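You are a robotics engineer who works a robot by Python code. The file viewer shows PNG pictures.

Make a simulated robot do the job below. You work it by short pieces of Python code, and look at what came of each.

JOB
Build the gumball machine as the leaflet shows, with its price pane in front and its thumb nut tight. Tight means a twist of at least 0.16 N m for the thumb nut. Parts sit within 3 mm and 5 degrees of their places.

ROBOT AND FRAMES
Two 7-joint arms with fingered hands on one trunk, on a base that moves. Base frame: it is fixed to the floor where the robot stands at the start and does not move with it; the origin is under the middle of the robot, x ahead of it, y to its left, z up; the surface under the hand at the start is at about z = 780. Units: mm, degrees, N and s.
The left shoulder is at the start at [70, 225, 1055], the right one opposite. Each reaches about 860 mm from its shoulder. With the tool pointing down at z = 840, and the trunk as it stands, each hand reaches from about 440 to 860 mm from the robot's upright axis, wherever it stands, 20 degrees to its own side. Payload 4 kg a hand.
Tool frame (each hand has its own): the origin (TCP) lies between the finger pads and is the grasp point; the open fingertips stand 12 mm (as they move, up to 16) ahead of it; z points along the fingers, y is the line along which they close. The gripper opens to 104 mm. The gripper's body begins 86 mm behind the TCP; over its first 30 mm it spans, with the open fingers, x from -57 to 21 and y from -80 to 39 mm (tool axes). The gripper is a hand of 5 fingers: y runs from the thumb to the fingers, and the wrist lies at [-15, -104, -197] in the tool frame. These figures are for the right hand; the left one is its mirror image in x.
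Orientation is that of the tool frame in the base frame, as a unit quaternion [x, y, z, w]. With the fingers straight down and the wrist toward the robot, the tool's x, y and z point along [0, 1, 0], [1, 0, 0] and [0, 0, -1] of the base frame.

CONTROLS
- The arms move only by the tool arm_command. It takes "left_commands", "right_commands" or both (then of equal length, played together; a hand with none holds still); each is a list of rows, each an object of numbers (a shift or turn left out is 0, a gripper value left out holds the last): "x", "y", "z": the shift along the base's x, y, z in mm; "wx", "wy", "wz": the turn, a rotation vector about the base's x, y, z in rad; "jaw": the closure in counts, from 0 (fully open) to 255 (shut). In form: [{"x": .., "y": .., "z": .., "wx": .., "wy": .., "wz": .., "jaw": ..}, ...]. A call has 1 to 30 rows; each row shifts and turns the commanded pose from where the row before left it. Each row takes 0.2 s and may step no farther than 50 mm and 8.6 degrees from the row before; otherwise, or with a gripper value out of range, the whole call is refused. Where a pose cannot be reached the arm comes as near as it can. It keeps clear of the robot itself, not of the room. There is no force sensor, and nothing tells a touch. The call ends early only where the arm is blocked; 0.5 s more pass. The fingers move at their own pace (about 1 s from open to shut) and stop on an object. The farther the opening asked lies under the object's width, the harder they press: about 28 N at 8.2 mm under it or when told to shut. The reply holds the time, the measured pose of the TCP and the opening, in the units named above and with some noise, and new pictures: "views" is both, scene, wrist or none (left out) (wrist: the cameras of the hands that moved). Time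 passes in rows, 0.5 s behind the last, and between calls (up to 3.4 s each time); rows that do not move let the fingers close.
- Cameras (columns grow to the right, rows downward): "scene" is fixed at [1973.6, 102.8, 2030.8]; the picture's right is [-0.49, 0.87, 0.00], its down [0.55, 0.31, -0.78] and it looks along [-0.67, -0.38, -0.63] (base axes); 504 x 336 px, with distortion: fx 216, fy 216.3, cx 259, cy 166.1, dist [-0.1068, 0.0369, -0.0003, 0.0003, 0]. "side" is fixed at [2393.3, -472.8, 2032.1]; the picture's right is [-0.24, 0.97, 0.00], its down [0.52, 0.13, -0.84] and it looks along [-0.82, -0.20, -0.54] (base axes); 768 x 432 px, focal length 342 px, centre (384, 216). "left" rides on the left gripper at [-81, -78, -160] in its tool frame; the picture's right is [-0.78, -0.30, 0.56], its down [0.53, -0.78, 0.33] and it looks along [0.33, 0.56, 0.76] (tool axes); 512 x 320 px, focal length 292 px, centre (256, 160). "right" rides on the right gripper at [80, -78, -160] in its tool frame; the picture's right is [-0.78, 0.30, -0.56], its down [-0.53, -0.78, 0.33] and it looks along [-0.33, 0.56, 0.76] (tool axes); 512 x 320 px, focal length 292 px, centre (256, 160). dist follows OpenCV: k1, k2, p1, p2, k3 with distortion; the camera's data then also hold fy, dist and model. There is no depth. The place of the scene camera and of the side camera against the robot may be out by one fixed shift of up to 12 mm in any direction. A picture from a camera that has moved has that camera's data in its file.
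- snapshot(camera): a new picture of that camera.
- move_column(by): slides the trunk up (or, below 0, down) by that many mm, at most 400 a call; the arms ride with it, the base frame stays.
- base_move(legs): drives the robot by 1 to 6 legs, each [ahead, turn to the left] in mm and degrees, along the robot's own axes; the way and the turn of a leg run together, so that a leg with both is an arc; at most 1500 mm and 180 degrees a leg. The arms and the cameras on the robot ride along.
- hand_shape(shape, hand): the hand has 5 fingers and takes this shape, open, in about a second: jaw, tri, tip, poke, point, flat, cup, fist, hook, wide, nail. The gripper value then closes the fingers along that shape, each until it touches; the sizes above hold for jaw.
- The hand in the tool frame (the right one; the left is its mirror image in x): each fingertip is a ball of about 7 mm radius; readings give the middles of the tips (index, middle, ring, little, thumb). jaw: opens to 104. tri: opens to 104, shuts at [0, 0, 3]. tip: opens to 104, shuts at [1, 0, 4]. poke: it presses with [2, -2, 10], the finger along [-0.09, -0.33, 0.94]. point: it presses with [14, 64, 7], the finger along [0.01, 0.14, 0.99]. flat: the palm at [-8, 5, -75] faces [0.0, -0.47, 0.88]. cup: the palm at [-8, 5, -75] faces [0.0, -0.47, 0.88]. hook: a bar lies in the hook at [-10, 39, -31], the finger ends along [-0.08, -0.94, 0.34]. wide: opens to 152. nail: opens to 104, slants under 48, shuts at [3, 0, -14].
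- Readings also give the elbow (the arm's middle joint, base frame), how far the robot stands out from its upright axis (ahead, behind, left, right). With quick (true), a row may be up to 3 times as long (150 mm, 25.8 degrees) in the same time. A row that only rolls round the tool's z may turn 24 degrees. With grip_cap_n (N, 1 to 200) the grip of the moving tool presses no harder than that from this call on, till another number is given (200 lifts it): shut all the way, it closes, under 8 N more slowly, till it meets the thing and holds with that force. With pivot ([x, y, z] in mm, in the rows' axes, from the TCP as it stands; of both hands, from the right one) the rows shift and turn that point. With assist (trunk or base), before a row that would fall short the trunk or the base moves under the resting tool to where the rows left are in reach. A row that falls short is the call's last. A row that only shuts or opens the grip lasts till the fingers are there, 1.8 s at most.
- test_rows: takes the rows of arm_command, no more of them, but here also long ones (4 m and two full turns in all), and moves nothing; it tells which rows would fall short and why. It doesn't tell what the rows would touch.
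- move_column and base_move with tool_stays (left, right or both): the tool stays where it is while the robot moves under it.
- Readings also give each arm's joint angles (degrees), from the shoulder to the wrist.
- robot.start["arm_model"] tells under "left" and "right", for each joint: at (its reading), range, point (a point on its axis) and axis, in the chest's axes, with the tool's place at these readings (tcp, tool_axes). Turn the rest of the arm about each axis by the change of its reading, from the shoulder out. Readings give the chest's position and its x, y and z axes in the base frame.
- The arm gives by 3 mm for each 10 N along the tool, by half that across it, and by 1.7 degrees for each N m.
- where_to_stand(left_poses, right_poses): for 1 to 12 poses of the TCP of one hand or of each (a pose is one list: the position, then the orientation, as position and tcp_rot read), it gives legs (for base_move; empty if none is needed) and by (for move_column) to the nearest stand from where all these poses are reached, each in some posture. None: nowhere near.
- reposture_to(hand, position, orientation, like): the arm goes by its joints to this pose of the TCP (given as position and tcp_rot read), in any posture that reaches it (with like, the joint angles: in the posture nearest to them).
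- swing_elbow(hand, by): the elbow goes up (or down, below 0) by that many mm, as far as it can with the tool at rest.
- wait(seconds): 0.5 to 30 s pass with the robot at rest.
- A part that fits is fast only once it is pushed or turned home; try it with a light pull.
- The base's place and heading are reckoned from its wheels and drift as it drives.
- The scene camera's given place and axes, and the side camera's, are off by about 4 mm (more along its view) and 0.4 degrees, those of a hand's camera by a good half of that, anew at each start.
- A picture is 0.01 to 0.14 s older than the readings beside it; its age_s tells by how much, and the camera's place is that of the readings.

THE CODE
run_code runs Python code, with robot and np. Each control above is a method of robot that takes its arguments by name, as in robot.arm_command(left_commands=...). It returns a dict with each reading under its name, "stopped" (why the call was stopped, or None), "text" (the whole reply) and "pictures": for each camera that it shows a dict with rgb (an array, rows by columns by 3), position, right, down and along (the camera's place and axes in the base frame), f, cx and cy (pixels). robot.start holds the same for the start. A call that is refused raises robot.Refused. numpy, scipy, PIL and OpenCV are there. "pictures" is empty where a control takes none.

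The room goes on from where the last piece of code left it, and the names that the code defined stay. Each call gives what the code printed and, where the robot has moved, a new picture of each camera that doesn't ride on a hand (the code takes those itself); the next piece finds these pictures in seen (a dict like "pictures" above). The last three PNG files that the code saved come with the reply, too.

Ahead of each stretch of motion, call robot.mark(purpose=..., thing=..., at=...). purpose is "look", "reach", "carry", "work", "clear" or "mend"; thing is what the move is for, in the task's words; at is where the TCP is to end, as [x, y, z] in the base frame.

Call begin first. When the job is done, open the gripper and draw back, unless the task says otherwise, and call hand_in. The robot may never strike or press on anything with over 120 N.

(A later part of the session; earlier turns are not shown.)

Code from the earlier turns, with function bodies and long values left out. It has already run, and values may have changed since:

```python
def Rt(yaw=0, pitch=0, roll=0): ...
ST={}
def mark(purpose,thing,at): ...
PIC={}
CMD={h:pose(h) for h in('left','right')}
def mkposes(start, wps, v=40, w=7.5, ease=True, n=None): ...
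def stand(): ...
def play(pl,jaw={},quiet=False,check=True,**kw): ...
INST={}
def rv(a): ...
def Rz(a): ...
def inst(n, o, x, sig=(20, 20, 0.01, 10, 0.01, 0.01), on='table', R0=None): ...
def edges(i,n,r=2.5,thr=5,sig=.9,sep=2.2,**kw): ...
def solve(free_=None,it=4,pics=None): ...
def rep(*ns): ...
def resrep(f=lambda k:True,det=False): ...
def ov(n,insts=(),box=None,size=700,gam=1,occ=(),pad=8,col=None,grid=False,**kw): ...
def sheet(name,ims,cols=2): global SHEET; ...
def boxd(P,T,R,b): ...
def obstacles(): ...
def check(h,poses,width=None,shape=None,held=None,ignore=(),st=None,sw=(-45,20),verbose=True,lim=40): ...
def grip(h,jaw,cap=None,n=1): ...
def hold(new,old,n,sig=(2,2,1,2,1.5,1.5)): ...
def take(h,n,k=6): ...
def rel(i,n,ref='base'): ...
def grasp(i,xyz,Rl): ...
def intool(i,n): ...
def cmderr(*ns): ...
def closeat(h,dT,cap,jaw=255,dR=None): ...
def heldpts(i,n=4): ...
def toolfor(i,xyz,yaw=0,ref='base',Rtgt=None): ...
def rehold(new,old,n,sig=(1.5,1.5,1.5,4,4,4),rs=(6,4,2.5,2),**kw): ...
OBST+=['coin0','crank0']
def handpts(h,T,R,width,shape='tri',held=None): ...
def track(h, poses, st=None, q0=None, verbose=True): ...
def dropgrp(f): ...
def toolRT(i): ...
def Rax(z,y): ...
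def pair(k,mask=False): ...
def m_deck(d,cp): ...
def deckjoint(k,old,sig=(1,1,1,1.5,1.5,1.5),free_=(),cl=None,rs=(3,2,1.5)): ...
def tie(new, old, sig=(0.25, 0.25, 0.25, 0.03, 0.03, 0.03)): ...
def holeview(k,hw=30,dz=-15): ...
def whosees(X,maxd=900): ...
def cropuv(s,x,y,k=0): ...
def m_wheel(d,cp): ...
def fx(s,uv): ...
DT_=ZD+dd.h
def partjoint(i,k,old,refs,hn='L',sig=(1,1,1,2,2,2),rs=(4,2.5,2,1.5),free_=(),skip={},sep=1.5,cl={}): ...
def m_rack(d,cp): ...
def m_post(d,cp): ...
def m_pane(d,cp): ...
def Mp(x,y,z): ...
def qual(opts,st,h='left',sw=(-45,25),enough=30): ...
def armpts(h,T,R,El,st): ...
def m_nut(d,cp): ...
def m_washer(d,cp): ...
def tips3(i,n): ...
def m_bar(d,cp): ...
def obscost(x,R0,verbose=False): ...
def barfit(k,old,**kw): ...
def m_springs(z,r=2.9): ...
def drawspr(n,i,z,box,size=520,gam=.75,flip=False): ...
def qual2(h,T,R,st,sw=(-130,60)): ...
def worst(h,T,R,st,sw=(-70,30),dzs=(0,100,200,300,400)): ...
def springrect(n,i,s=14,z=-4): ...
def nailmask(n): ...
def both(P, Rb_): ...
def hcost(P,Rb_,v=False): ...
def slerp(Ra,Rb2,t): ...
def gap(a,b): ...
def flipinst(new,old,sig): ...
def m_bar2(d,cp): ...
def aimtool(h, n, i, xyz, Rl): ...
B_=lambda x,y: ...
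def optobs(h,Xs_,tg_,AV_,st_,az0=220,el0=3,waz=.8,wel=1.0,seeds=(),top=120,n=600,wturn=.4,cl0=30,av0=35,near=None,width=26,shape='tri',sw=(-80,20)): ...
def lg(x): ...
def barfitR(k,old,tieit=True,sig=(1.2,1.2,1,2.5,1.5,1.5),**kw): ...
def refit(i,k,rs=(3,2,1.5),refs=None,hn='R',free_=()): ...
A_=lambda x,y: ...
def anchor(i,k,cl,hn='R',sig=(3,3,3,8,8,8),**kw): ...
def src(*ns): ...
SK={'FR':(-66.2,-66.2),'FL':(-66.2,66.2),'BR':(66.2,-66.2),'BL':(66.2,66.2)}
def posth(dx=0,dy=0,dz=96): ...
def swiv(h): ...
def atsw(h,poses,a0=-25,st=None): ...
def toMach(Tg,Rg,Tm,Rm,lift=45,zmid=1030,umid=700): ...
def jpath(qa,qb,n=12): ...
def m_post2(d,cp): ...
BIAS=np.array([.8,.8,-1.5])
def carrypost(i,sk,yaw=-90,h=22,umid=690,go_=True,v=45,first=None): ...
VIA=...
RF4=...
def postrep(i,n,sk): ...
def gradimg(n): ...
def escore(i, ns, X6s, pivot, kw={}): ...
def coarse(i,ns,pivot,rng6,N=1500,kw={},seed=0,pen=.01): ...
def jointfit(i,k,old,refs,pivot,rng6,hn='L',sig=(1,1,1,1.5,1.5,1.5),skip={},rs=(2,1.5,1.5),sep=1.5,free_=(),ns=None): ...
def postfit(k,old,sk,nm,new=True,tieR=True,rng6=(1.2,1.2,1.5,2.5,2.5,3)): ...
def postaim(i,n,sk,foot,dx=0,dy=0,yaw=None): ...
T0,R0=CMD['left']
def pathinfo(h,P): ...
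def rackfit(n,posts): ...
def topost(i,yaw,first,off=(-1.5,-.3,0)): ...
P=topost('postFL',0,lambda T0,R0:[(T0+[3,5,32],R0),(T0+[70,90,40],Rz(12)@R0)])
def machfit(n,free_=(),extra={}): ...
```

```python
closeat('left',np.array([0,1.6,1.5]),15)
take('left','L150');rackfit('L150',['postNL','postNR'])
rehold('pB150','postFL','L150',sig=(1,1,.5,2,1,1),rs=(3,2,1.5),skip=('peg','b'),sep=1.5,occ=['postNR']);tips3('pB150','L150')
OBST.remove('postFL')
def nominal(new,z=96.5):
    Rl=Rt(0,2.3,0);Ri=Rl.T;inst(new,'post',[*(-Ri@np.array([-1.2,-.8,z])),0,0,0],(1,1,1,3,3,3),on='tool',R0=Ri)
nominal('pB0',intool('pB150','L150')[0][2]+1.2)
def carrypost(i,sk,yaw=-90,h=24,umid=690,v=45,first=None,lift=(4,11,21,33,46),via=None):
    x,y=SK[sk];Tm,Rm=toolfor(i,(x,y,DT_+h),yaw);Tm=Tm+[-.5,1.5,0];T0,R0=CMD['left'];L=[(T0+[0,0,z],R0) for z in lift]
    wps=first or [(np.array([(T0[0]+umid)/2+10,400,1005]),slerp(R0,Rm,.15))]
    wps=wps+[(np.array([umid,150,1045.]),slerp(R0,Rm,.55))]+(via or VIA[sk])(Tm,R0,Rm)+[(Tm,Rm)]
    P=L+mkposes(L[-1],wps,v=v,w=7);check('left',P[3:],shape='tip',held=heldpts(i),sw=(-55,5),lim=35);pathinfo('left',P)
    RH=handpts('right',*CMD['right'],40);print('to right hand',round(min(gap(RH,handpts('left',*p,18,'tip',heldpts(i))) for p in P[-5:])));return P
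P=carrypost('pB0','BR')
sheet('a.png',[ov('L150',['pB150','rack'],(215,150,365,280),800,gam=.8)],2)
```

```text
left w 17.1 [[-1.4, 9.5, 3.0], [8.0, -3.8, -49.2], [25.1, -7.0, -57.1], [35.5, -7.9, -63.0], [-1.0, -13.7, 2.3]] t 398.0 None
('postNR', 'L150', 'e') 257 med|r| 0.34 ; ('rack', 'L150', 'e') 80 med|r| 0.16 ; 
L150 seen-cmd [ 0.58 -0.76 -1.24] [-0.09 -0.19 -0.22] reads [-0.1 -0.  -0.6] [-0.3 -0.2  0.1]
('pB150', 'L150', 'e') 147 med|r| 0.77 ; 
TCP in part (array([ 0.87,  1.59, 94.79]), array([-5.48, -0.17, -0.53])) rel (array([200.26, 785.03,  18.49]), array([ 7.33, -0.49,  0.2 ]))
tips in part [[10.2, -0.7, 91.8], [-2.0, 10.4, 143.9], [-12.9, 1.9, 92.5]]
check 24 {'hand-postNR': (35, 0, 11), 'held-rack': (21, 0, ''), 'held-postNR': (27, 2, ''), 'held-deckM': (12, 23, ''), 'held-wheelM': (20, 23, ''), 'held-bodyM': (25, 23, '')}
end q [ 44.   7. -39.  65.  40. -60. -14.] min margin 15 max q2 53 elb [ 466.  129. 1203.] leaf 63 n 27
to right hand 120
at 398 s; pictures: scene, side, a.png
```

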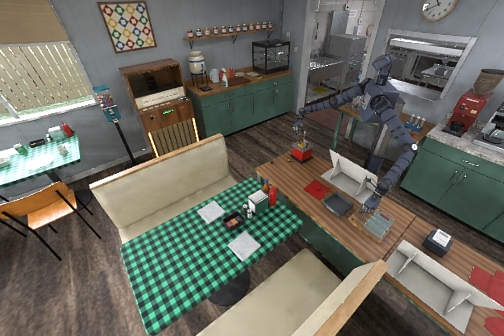

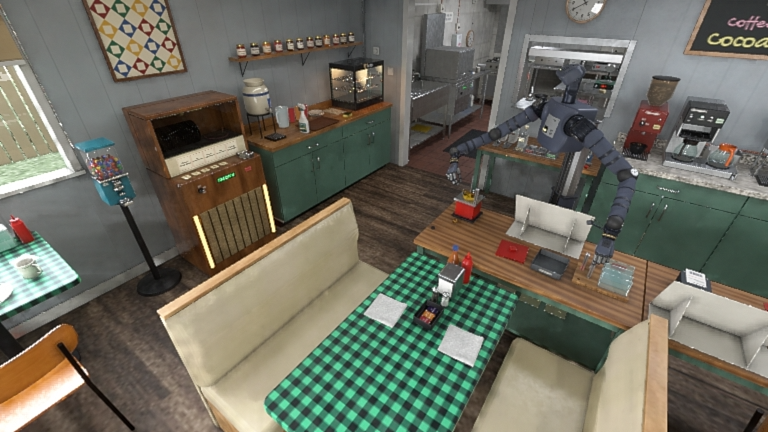

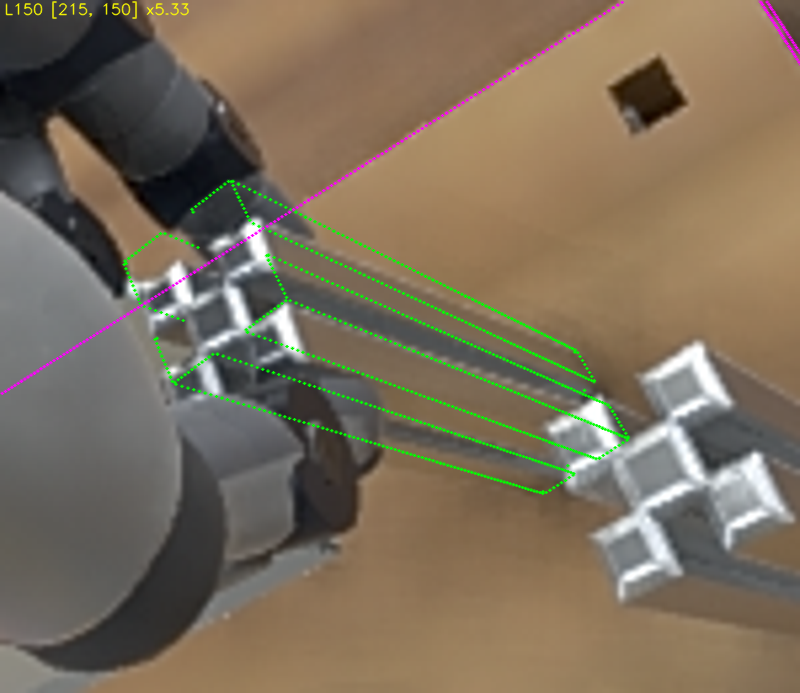

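```python
def handfit(new,old,n,pivot,rng6,sig=(1,1,1,2,2,2),occ=(),skip=('peg',),fromworld=False):
    dropgrp(lambda q:q[0]==new)
    if fromworld: hold(new,old,n,sig)
    else: T,R=toolRT(old);inst(new,INST[old]['o'],[*T,0,0,0],sig,on='tool',R0=R)
    coarse(new,[n],pivot,rng6,N=2500,kw={n[0]:dict(occ=occ,skip=skip)})
    for r_ in (2,1.5,1.5): edges(new,n,r=r_,sep=1.5,occ=occ,skip=skip);solve(['p_'+new],pics=[n],it=2)
    resrep(lambda k:k[0]==new);print('TCP in part',*[x.round(2) for x in intool(new,n)]);tips3(new,n)
handfit('pB150','postFL','L150',(0,0,-5),(.6,.6,.3,3.5,3.5,4),occ=['postNR'],skip=('peg','b'),fromworld=True);print(rel('pB150','L150','postFL'))
sheet('a.png',[ov('L150',['pB150','rack'],(215,150,365,280),800,gam=.8)],2)
```

```text
coarse [-0.55  0.71 -0.03  0.48 -2.76 -1.77] gain 1.36
('pB150', 'L150', 'e') 193 med|r| 0.18 ; 
TCP in part [ 5.87  2.03 94.49] [ 0.85 -2.76 -0.85]
tips in part [[15.2, 0.7, 91.1], [4.3, 10.7, 143.7], [-7.9, 0.8, 92.9]]
(array([-1.15,  0.66,  0.08]), array([-1.11, -2.94,  0.81]))
at 398 s; pictures: a.png
```

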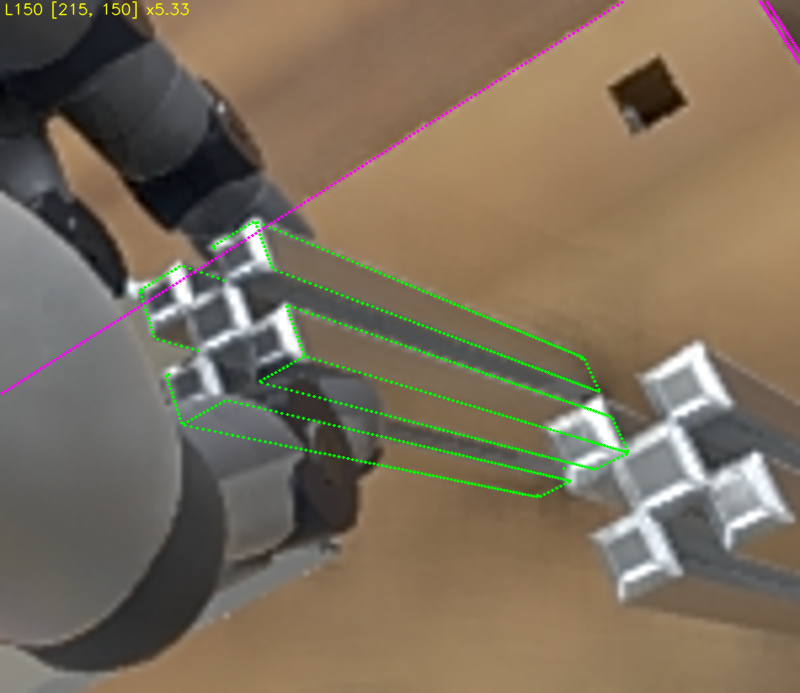

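```python
nominal('pB0',96)
P=carrypost('pB0','BR');P=[(T+[2.5,0,0],R) if k<5 else (T,R) for k,(T,R) in enumerate(P)]
mark('carry','post',P[-1][0]-[0,0,24]);play({'left':P});print('swivel',swiv('left'))
RF4['PBL']=dict(skip=('peg',),sep=1.5)
postfit(151,'pB0','BR','pB',rng6=(2.5,2.5,2,5,5,5))
sheet('a.png',[ov('L151',['pB151','deckM','barM'],(0,0,512,320),900,gam=.8),ov('R151',['pB151','deckM','barM'],(0,0,512,320),900,gam=.8)],2)
```

```text
check 24 {'hand-postNR': (35, 0, 11), 'held-rack': (21, 0, ''), 'held-postNR': (27, 2, ''), 'held-deckM': (12, 23, ''), 'held-wheelM': (20, 23, ''), 'held-bodyM': (25, 23, '')}
end q [ 44.   7. -39.  65.  40. -60. -14.] min margin 15 max q2 53 elb [ 466.  129. 1203.] leaf 63 n 27
to right hand 120
EXTRA {"left joints allow a turn about the tool's z of": [50.0, -90.0]}
left at [ 511.8 -287.2 1035.1] ypr [-92.2   2.2   0.1] err [-0.2 -2.3 -3.1] [ 0.1 -0.1 -0.1] w 10.5 q [45, 7, -41, 64, 40, -59, -14] elb [ 466  129 1205] {'cam': 87, 'wrist': 53, 'fore': 109, 'leaf': 110} n 27 t 403.9
swivel -55
coarse [-2.02 -2.24 -0.34  2.85  1.04 -0.94] gain 1.60
('deckM', 'L151', 'e') 249 med|r| 0.18 ; ('deckM', 'R151', 'e') 371 med|r| 0.08 ; ('pB151', 'L151', 'e') 233 med|r| 0.28 ; ('pB151', 'R151', 'e') 279 med|r| 0.33 ; 
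L151 seen-cmd [-0.09 -2.97 -1.06] [-0.01  0.02 -0.02] reads [-0.2 -2.3 -3.1] [-0.3 -1.9 -3.6]
tip [ 2.06  3.07 10.7 ] foot [ 1.47  2.81 22.68] top [ -3.89   0.45 131.03] yaw 0.57 | in tool [ 1.02  1.95 96.32] [-0.41  3.55 -2.85]
at 404 s; pictures: scene, side, b.png, a.png
```

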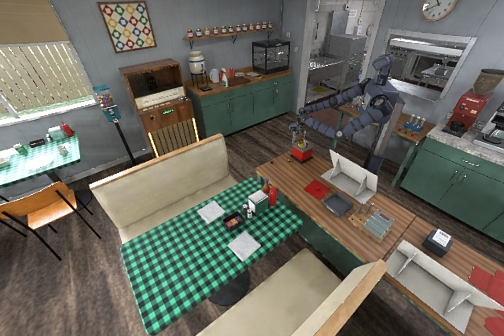

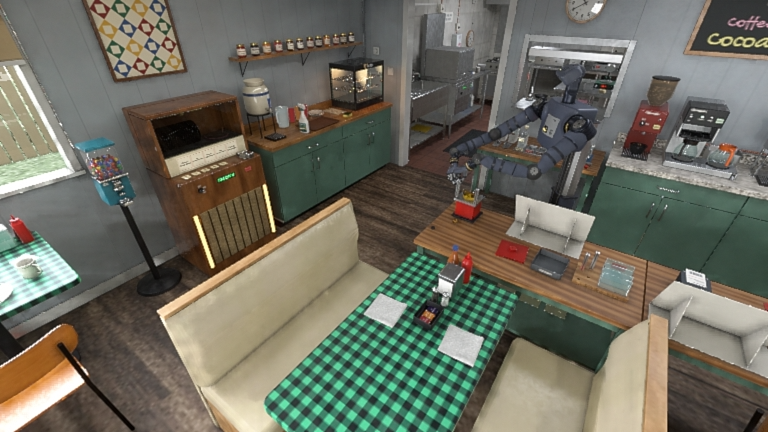

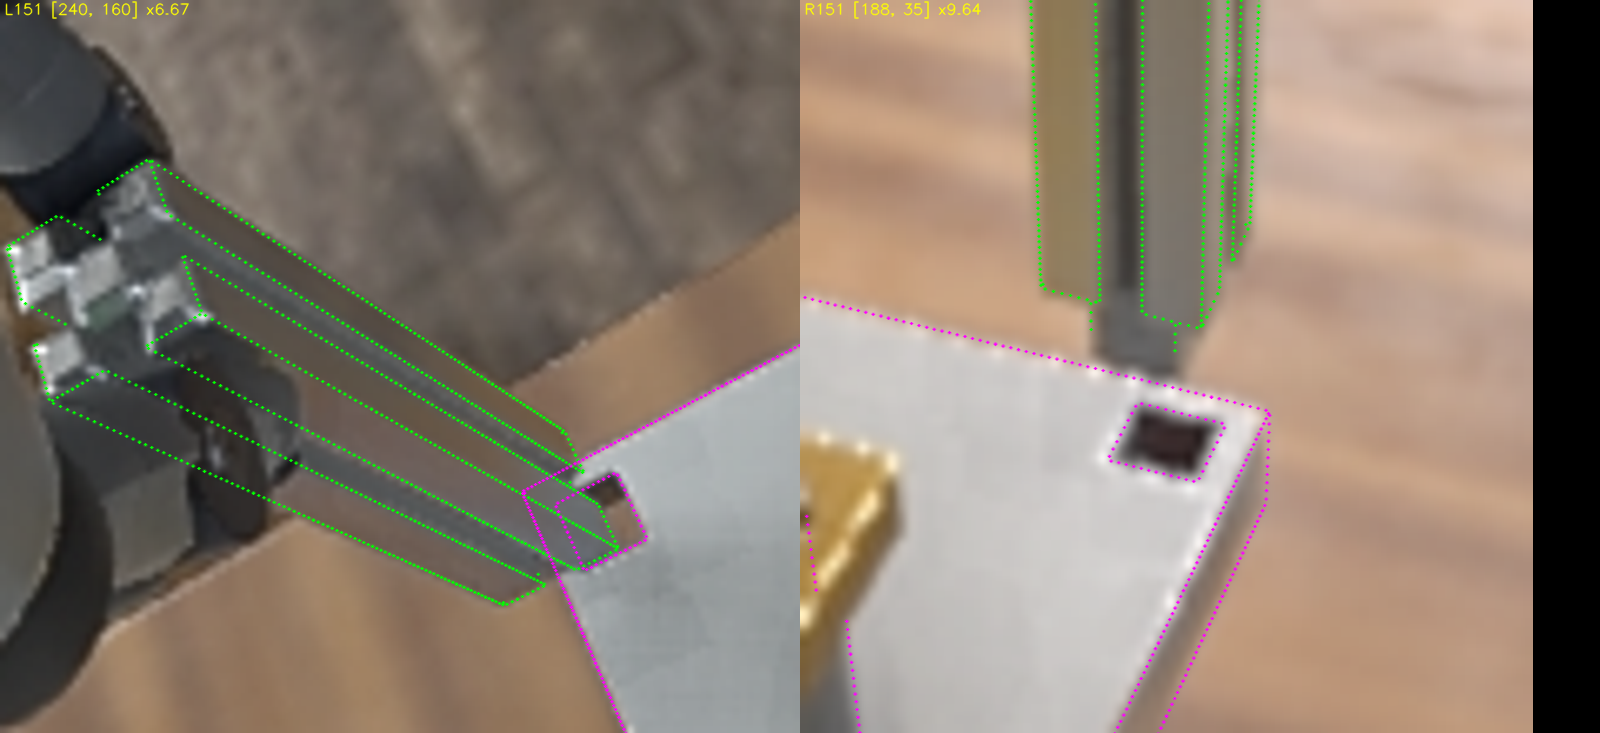

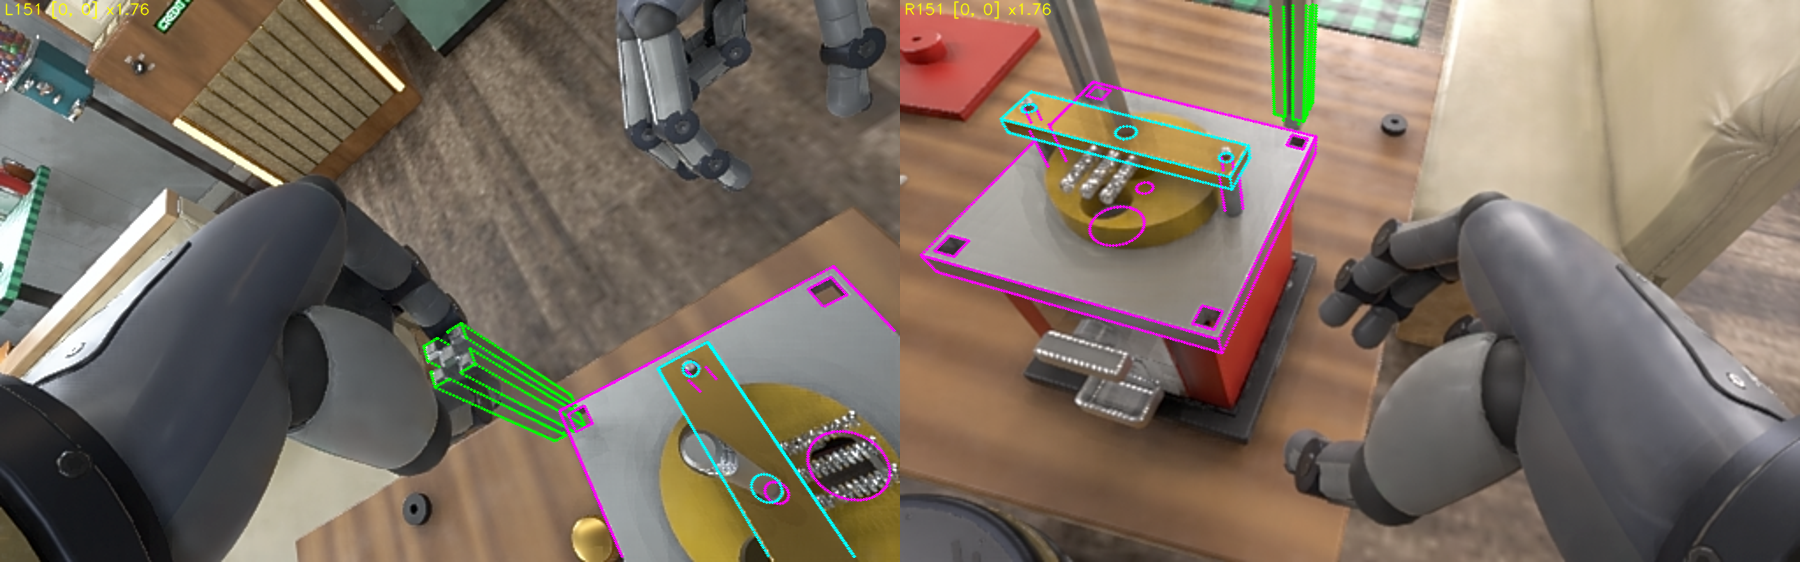

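```python
tg=postaim('pB151','L151','BR',15.0)
play({'left':mkposes(CMD['left'],[tg],n=2)})
postfit(152,'pB151','BR','pB')
```

```text
step [ 3.33 -0.83 -7.68] [-1.12  2.88 -0.54]
EXTRA {"left joints allow a turn about the tool's z of": [40.0, -90.0]}
left at [ 513.9 -286.  1030.8] ypr [-92.5   3.4  -2.9] err [-1.4 -0.3  0.3] [0.1 0.  0. ] w 10.5 q [44, 7, -39, 62, 45, -58, -17] elb [ 468  131 1205] {'cam': 84, 'wrist': 56, 'fore': 111, 'leaf': 110} n 2 t 404.7
coarse [ 0.18  0.28 -0.54  0.15 -0.25 -0.93] gain 1.06
('deckM', 'L152', 'e') 242 med|r| 0.16 ; ('deckM', 'R152', 'e') 364 med|r| 0.08 ; ('pB152', 'L152', 'e') 231 med|r| 0.24 ; ('pB152', 'R152', 'e') 286 med|r| 0.30 ; 
L152 seen-cmd [ 0.6  -0.78  0.68] [-0.05  0.06  0.02] reads [-1.4 -0.3  0.3] [ 0.4  0.5 -1.8]
tip [0.79 2.12 4.37] foot [ 0.78  2.14 16.37] top [  0.72   2.29 124.87] yaw 0.38 | in tool [ 1.07  1.91 96.62] [-0.75  3.52 -2.93]
at 405 s; pictures: scene, side, b.png
```

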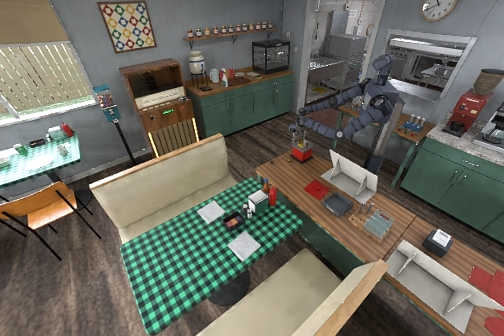

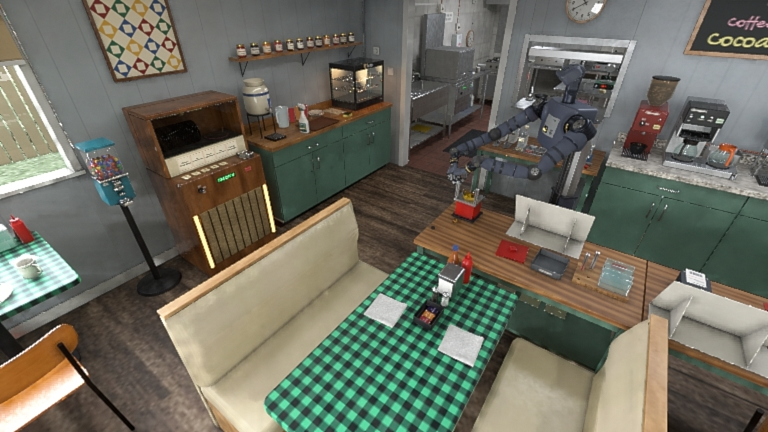

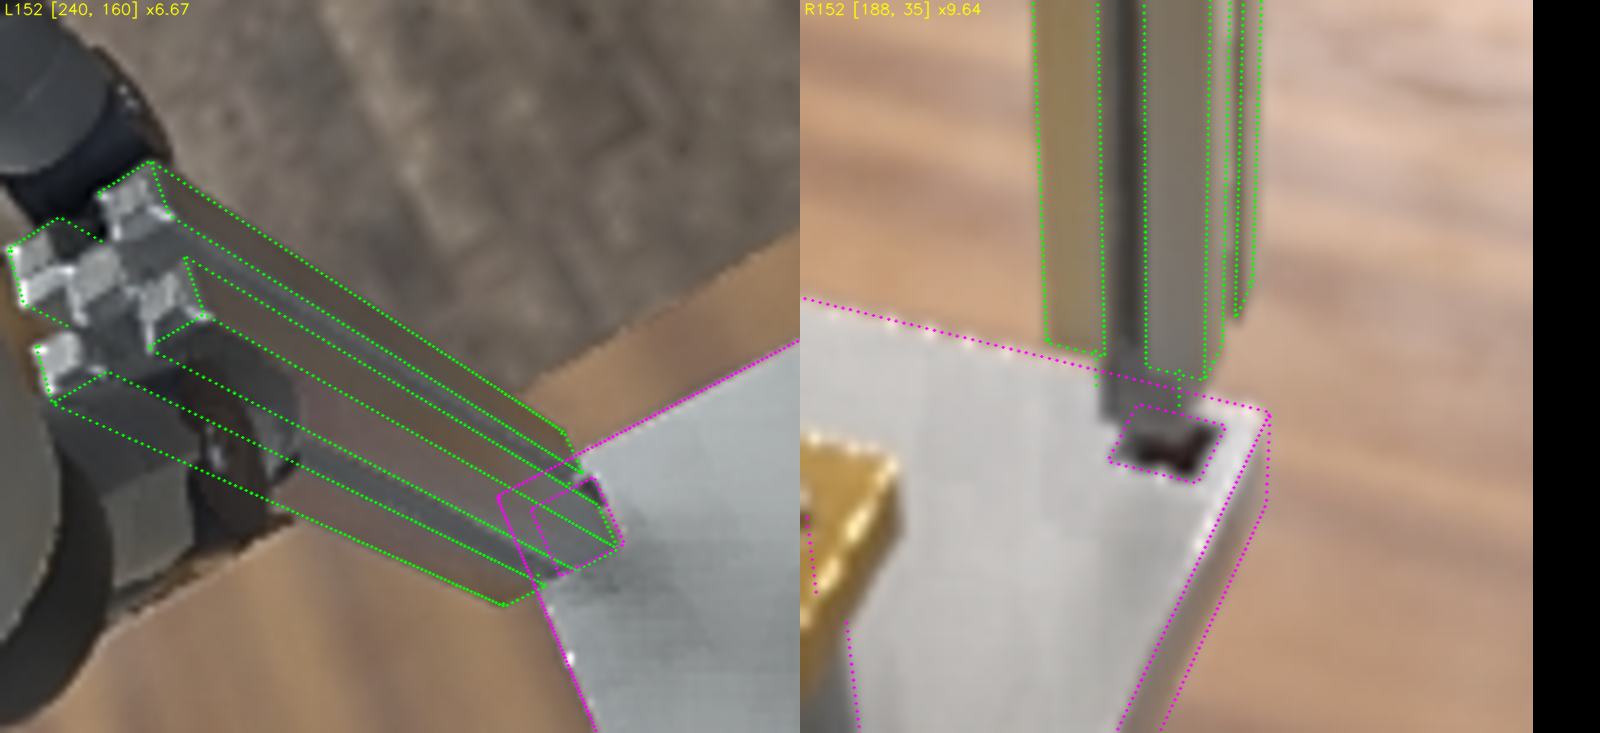

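```python
T0,R0=CMD['left'];d=np.array([-1.0,-2.1,0])
play({'left':[(T0+d+[0,0,-.7],R0),(T0+d+[0,0,-2],R0),(T0+d+[0,0,-4.5],R0),(T0+d+[0,0,-7],R0)]})
postfit(153,'pB152','BR','pB')
```

```text
EXTRA {"left joints allow a turn about the tool's z of": [40.0, -90.0]}
left at [ 513.9 -288.6 1028.1] ypr [-92.6   3.8  -2.7] err [-0.4 -0.8  4.6] [-0.2 -0.1 -0.1] w 5.8 q [45, 7, -39, 61, 45, -57, -18] elb [ 470  130 1207] {'cam': 80, 'wrist': 55, 'fore': 108, 'leaf': 111} n 4 t 406.0
coarse [-0.09  0.62 -0.74  0.49 -1.47 -1.9 ] gain 1.20
('deckM', 'L153', 'e') 255 med|r| 0.17 ; ('deckM', 'R153', 'e') 360 med|r| 0.09 ; ('pB153', 'L153', 'e') 235 med|r| 0.28 ; ('pB153', 'R153', 'e') 300 med|r| 0.32 ; 
L153 seen-cmd [ 1.67 -1.67  5.97] [-0.37 -0.07 -0.03] reads [-0.4 -0.8  4.6] [0.5 0.6 3.1]
tip [ 2.14 -3.57  2.29] foot [ 2.06 -3.2  14.29] top [  1.31   0.17 122.73] yaw -0.73 | in tool [ 1.56  1.44 96.99] [ 0.32  2.13 -3.16]
at 406 s; pictures: scene, side, b.png
```

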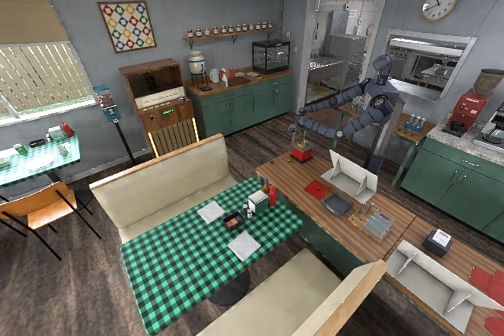

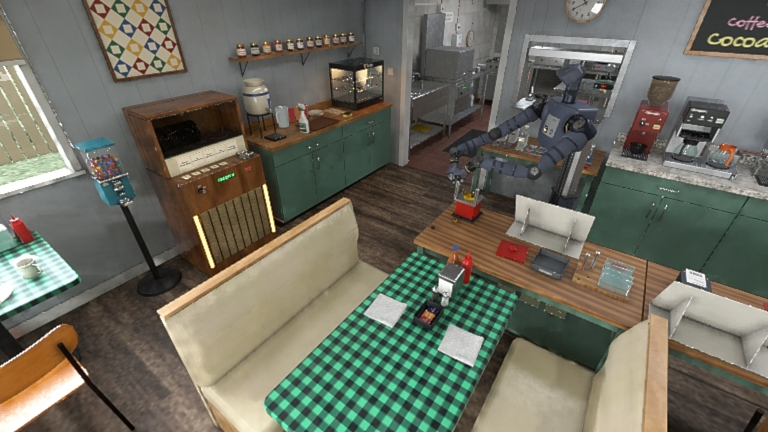

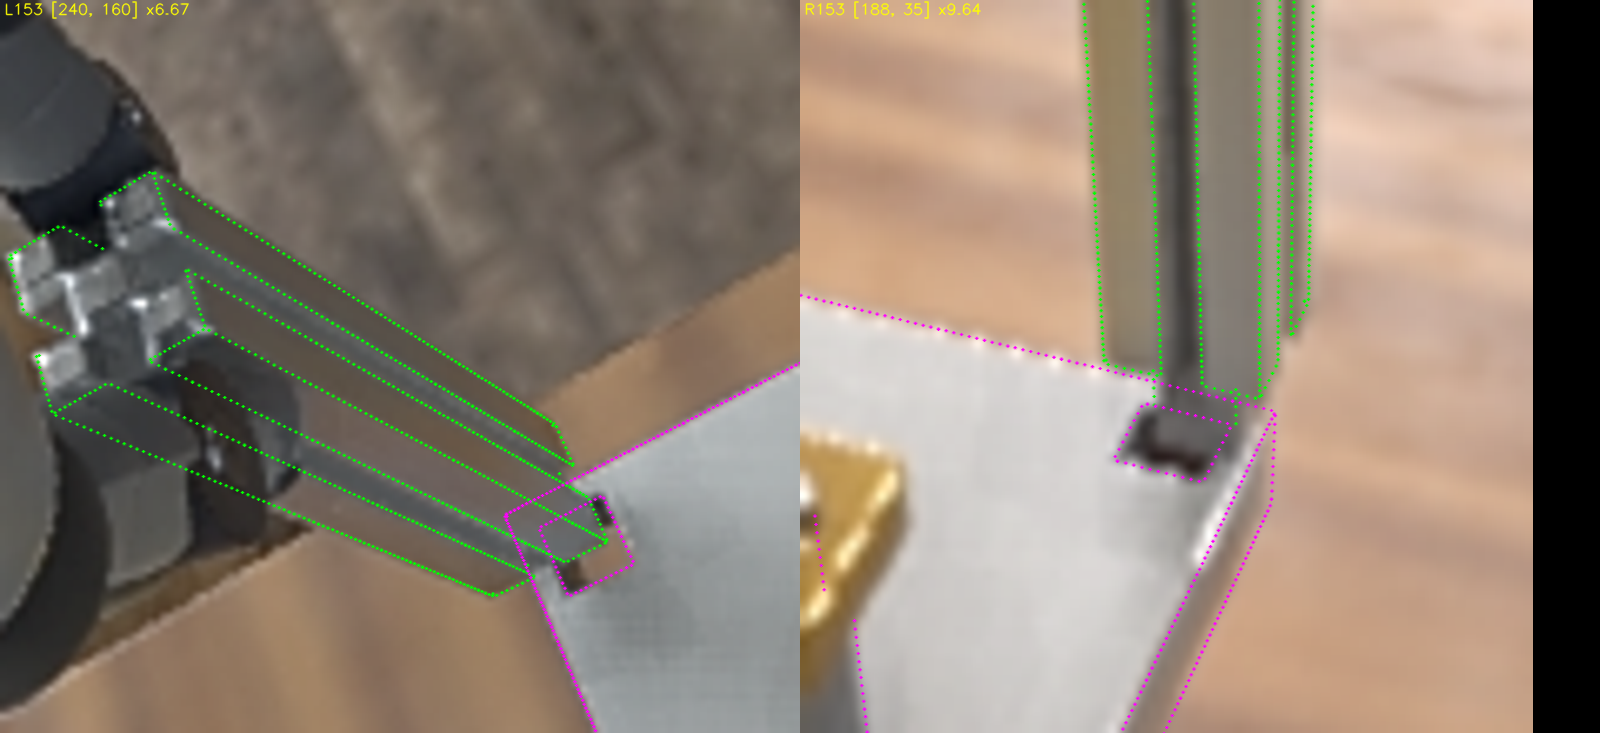

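```python
for k in (151,152,153): t=np.array(PIC['L%d'%k]['tips']);print(t[0],t[4])
T0,R0=CMD['left'];R1=rv([.8,0,0])@R0
play({'left':[(T0+[0,0,3.6],R0),(T0+[-.4,.3,4.8],slerp(R0,R1,.5)),(T0+[-.9,.6,5.3],R1)]})
postfit(154,'pB153','BR','pB');print(ST['left_fingertips'])
```

```text
[-2.3  7.5  2.7] [ -1.6 -10.    2.2]
[-2.3  7.5  2.7] [ -1.6 -10.    2.2]
[-0.8  7.7  2.6] [  0.1 -11.6   2.9]
EXTRA {"left joints allow a turn about the tool's z of": [40.0, -90.0]}
left at [ 513.8 -286.3 1028.9] ypr [-92.7   3.   -2.9] err [0.4 0.9 0.1] [-0.2  0.  -0.1] w 3.6 q [45, 7, -39, 62, 45, -58, -17] elb [ 467  125 1208] {'cam': 83, 'wrist': 55, 'fore': 110, 'leaf': 113} n 3 t 407.1
coarse [-0.05  0.43 -0.13  0.61 -0.72 -1.87] gain 1.11
('deckM', 'L154', 'e') 253 med|r| 0.18 ; ('deckM', 'R154', 'e') 359 med|r| 0.08 ; ('pB154', 'L154', 'e') 218 med|r| 0.26 ; ('pB154', 'R154', 'e') 359 med|r| 0.37 ; 
L154 seen-cmd [ 1.69 -0.75  1.73] [-0.28  0.11 -0.06] reads [0.4 0.9 0.1] [ 0.7  1.5 -0.4]
tip [ 1.99 -1.33  2.78] foot [ 1.81 -0.96 14.78] top [  0.21   2.34 123.22] yaw -1.73 | in tool [ 2.24  1.57 97.54] [ 1.3   1.29 -3.83]
[[-1.1, 6.2, 3.6], [8.2, -2.3, -59.3], [25.5, -4.5, -65.2], [36.7, -6.2, -70.7], [0.3, -11.6, 2.6]]
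at 407 s; pictures: scene, side, b.png
```

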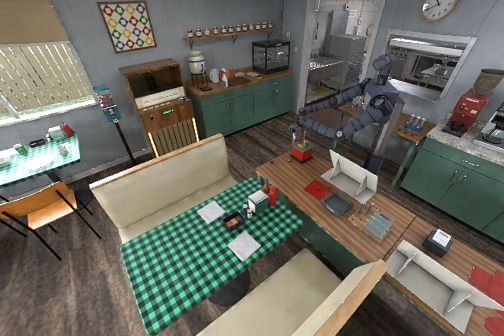

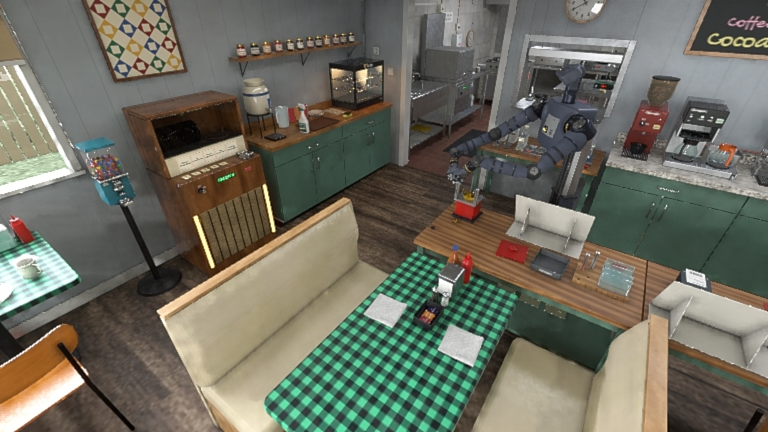

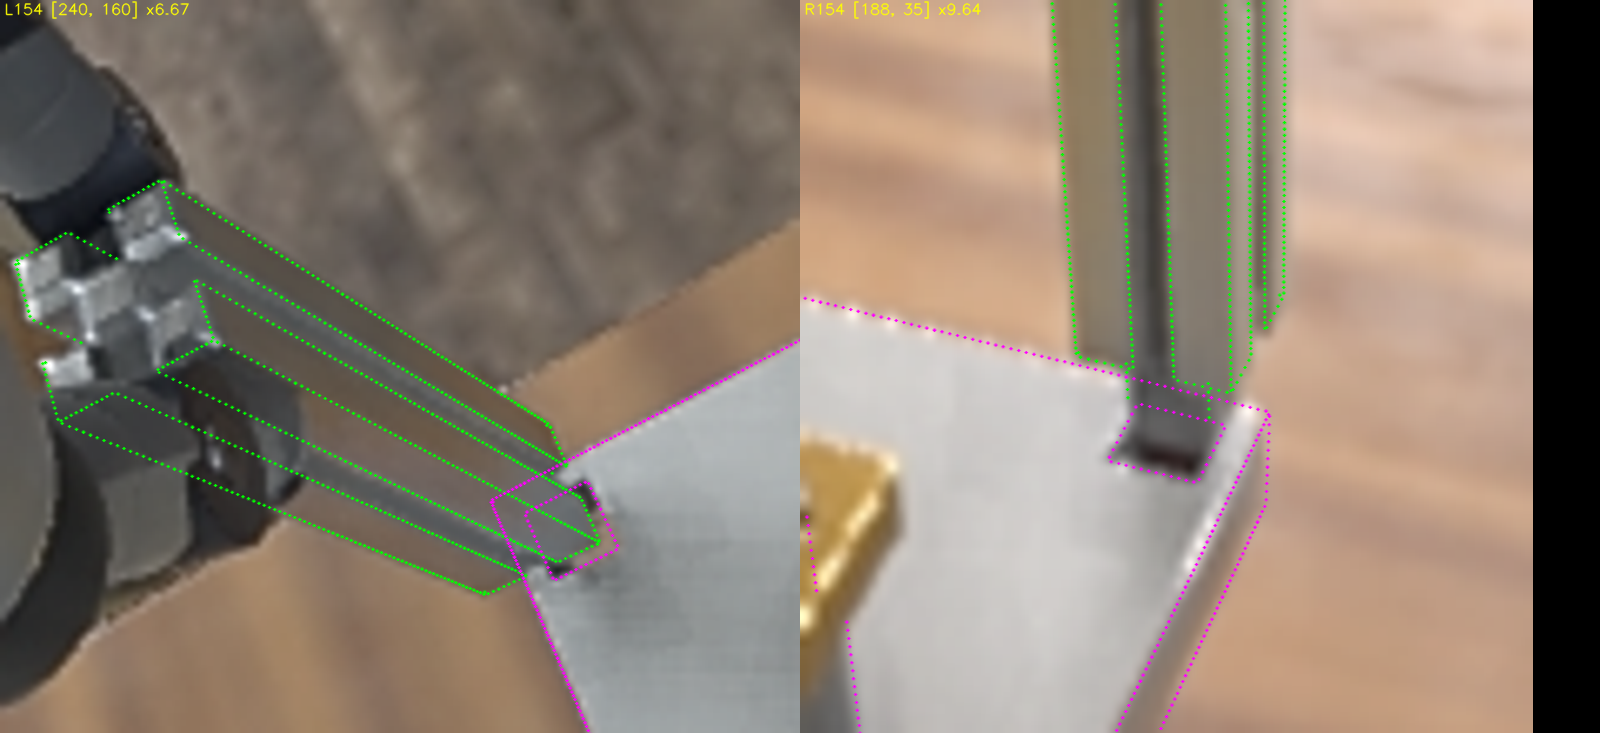

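```python
tg=postaim('pB154','L154','BR',14.6,dx=-.4,dy=.6)
play({'left':[tg,(tg[0]+[0,0,-1],tg[1]),(tg[0]+[0,0,-3.5],tg[1])]})
postfit(155,'pB154','BR','pB');print(ST['left_fingertips'])
```

```text
step [-0.8  -1.33 -0.16] [1.76 0.8  1.72]
EXTRA {"left joints allow a turn about the tool's z of": [40.0, -90.0]}
left at [ 511.7 -288.1 1028.1] ypr [-91.    1.5  -3.3] err [-0.9  0.5  3. ] [-0.5 -0.4 -0.2] w 4.0 q [46, 6, -39, 60, 44, -59, -15] elb [ 466  122 1211] {'cam': 83, 'wrist': 54, 'fore': 108, 'leaf': 116} n 3 t 408.2
coarse [ 0.65  0.25 -0.03  0.88  1.04 -1.04] gain 1.09
('deckM', 'L155', 'e') 242 med|r| 0.17 ; ('deckM', 'R155', 'e') 359 med|r| 0.08 ; ('pB155', 'L155', 'e') 216 med|r| 0.26 ; ('pB155', 'R155', 'e') 277 med|r| 0.23 ; 
L155 seen-cmd [ 1.56 -1.26  4.52] [-0.55 -0.3  -0.24] reads [-0.9  0.5  3. ] [1.6 0.1 2.1]
tip [1.37 1.4  2.22] foot [ 1.15  1.22 14.22] top [ -0.83  -0.43 122.69] yaw -0.13 | in tool [ 1.9   1.64 97.29] [ 1.28  2.4  -4.48]
[[-1.1, 6.2, 3.6], [8.2, -2.3, -59.3], [25.5, -4.5, -65.2], [36.7, -6.2, -70.7], [0.3, -11.6, 2.6]]
at 408 s; pictures: scene, side, b.png
```

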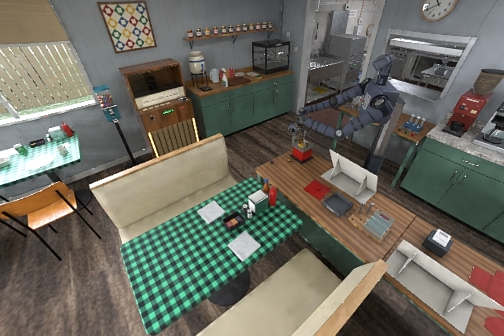

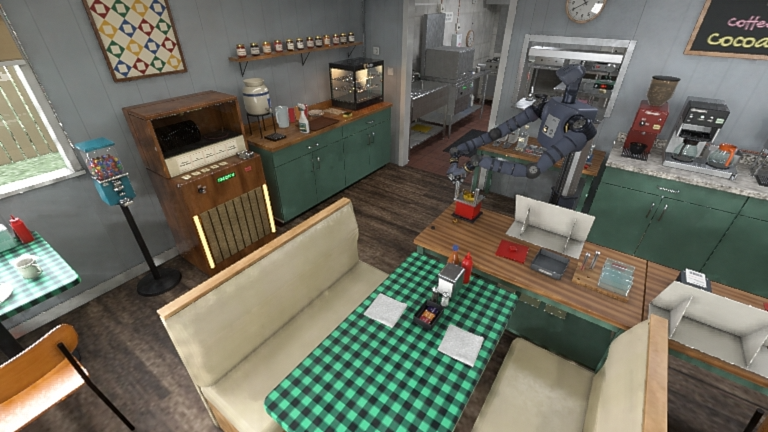

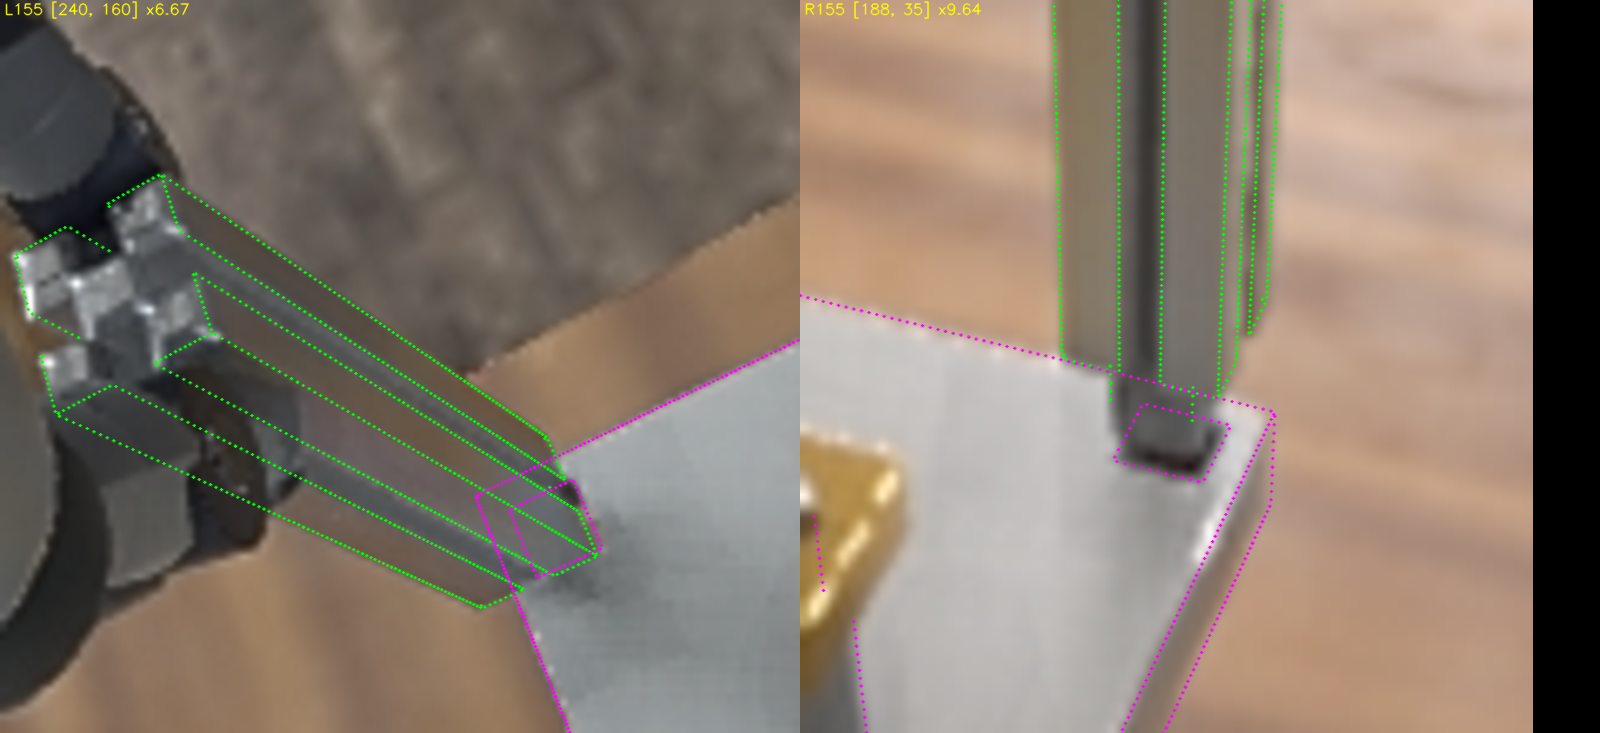

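```python
def slidein(dx,dy,load,down=-1.5,keep=.5):
    # from a peg pressed on the rim by `load` mm: lighten and sweep the tip by (dx,dy), turning about the pinch, then lower
    T0,R0=CMD['left'];L=110;up=load-keep;P=[]
    for f,z in((.25,up*.65),(.65,up*.92),(1.1,up),(1.1,up*.5),(1.1,down)):
        P.append((T0+[0,0,z],rv(np.degrees(np.array([dy,-dx,0])*f/L))@R0))
    play({'left':P})
slidein(-1.8,-.8,3.9)
postfit(156,'pB155','BR','pB');print(ST['left_fingertips'])
```

```text
EXTRA {"left joints allow a turn about the tool's z of": [40.0, -90.0]}
left at [ 513.2 -288.7 1027.5] ypr [-91.1   1.4  -4.5] err [ 0.6 -0.1  3.9] [ 0.1 -0.2 -0.4] w 4.5 q [46, 6, -39, 59, 45, -59, -16] elb [ 468  121 1212] {'cam': 84, 'wrist': 57, 'fore': 110, 'leaf': 117} n 5 t 409.5
coarse [ 0.25 -0.23 -0.58  0.13  1.67 -2.16] gain 1.33
('deckM', 'L156', 'e') 238 med|r| 0.16 ; ('deckM', 'R156', 'e') 359 med|r| 0.08 ; ('pB156', 'L156', 'e') 216 med|r| 0.26 ; ('pB156', 'R156', 'e') 295 med|r| 0.29 ; 
L156 seen-cmd [ 2.53 -1.62  5.49] [-0.08 -0.23 -0.25] reads [ 0.6 -0.1  3.9] [ 2.2 -0.3  3.6]
tip [-0.03  4.64  2.2 ] foot [-0.07  4.01 14.18] top [ -0.49  -1.76 122.52] yaw -2.54 | in tool [ 1.23  2.5  96.97] [ 3.67  4.6  -4.8 ]
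[[-2.3, 5.4, 4.5], [8.2, -2.3, -59.3], [25.5, -4.5, -65.2], [36.7, -6.2, -70.7], [-0.5, -11.6, 2.4]]
at 410 s; pictures: scene, side, b.png
```

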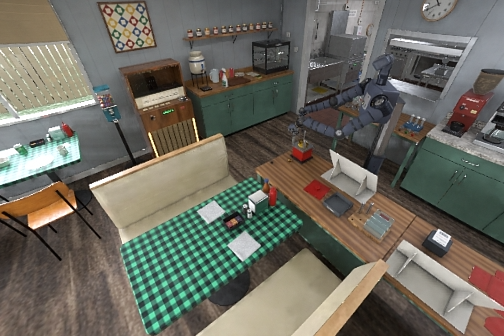

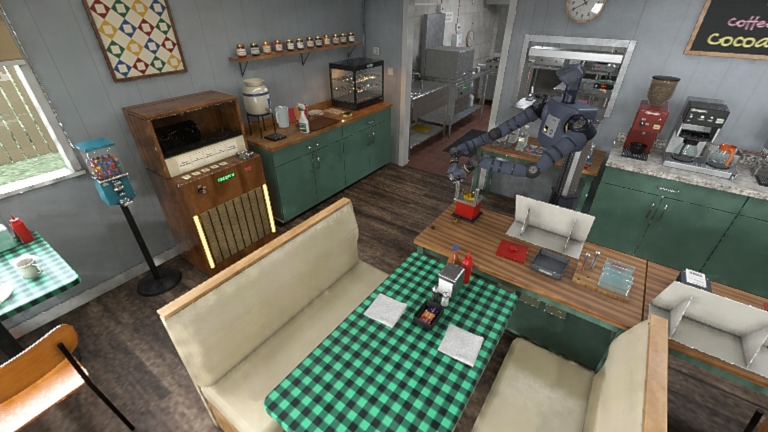

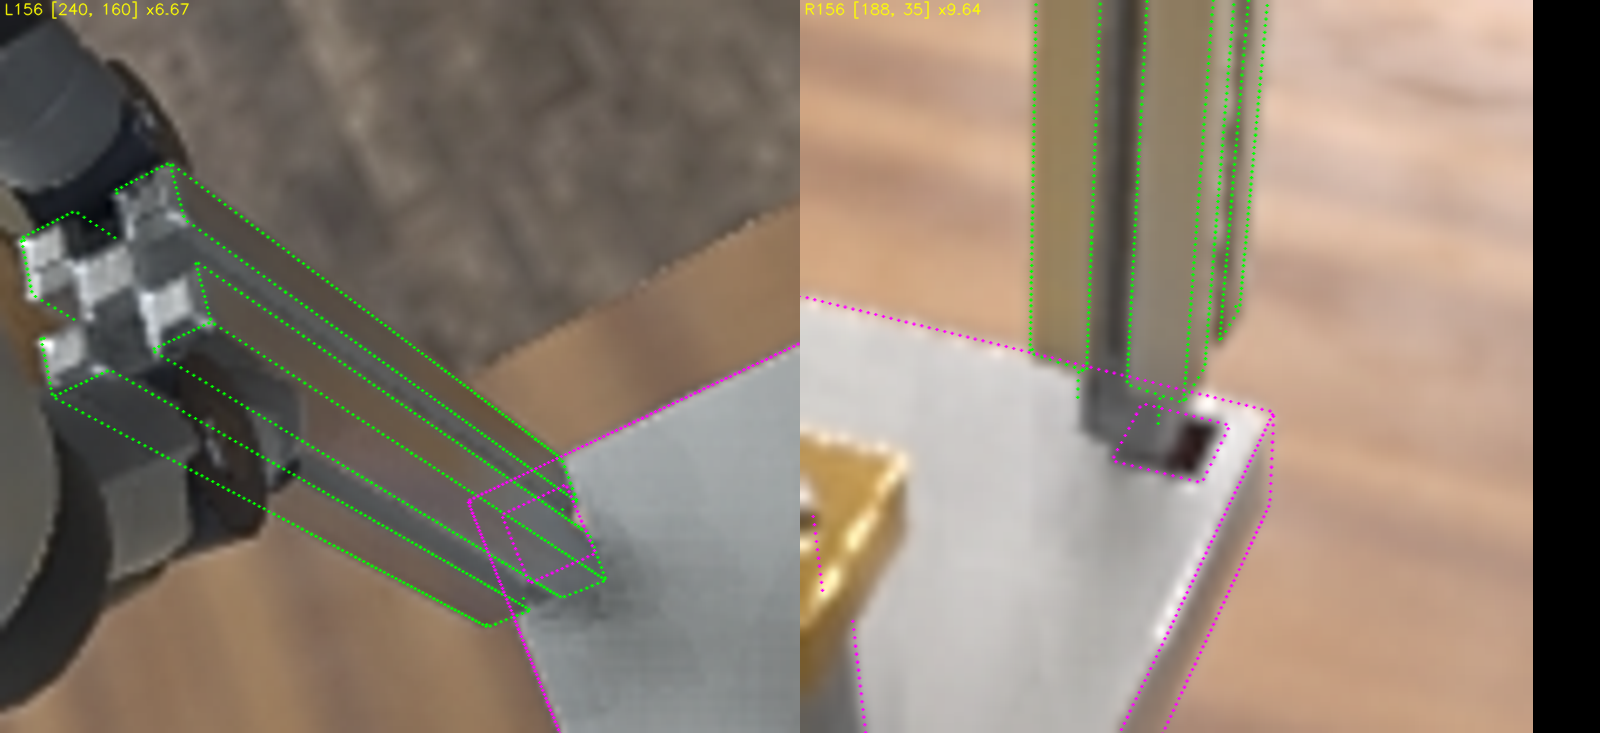

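```python
def leanpath(steps,L=110):
    # steps: (tip dx, dy, dz, lean of the top toward u, v in degrees, yaw), all relative to the present command
    T0,R0=CMD['left'];tip=T0-[0,0,L];P=[]
    for dx,dy,dz,lu,lv,yw in steps:
        dR=rv([-lv,lu,0]);P.append((tip+[dx,dy,dz]+dR@[0,0,L],dR@Rz(yw)@R0))
    return P
P=leanpath([(-.3,0,3,1.5,0,.7),(-1,0,4.2,3.5,0,1.5),(0,-1.7,4.3,3.5,0,1.5),(1,-3.4,4.3,3.5,0,1.5),(2,-5.1,4.1,3.5,0,1.5),(2.8,-6.5,3.5,3.3,0,1.5),(2,-5.5,1.5,1.5,1.3,1.5),(1,-4,-1,0,2.4,1.5)])
play({'left':P})
postfit(157,'pB156','BR','pB',rng6=(1.2,1.2,1.5,3.5,3.5,4));print(ST['left_fingertips'])
```

```text
EXTRA {"left joints allow a turn about the tool's z of": [40.0, -90.0]}
left at [ 513.6 -288.8 1028.6] ypr [-89.5   4.2  -4.9] err [ 0.  -0.9  6.1] [-0.3  0.1 -0.2] w 5.9 q [44, 7, -39, 61, 45, -56, -14] elb [ 469  132 1205] {'cam': 82, 'wrist': 55, 'fore': 108, 'leaf': 110} n 8 t 411.6
coarse [ 0.41  0.24 -0.04 -2.33 -1.19  2.97] gain 1.33
('deckM', 'L157', 'e') 237 med|r| 0.14 ; ('deckM', 'R157', 'e') 353 med|r| 0.09 ; ('pB157', 'L157', 'e') 243 med|r| 0.26 ; ('pB157', 'R157', 'e') 186 med|r| 0.29 ; 
L157 seen-cmd [ 2.19 -1.13  6.75] [-0.41  0.17 -0.15] reads [ 0.  -0.9  6.1] [-0.3  0.1  5. ]
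tip [-4.6  -1.34  2.53] foot [-4.05 -1.19 14.51] top [  0.97   0.2  122.89] yaw 4.49 | in tool [ 1.58  2.07 96.79] [-1.93  3.67 -2.26]
[[-2.3, 5.4, 4.5], [8.2, -2.3, -59.3], [25.5, -4.5, -65.2], [36.7, -6.2, -70.7], [-2.1, -10.6, 1.9]]
at 412 s; pictures: scene, side, b.png
```

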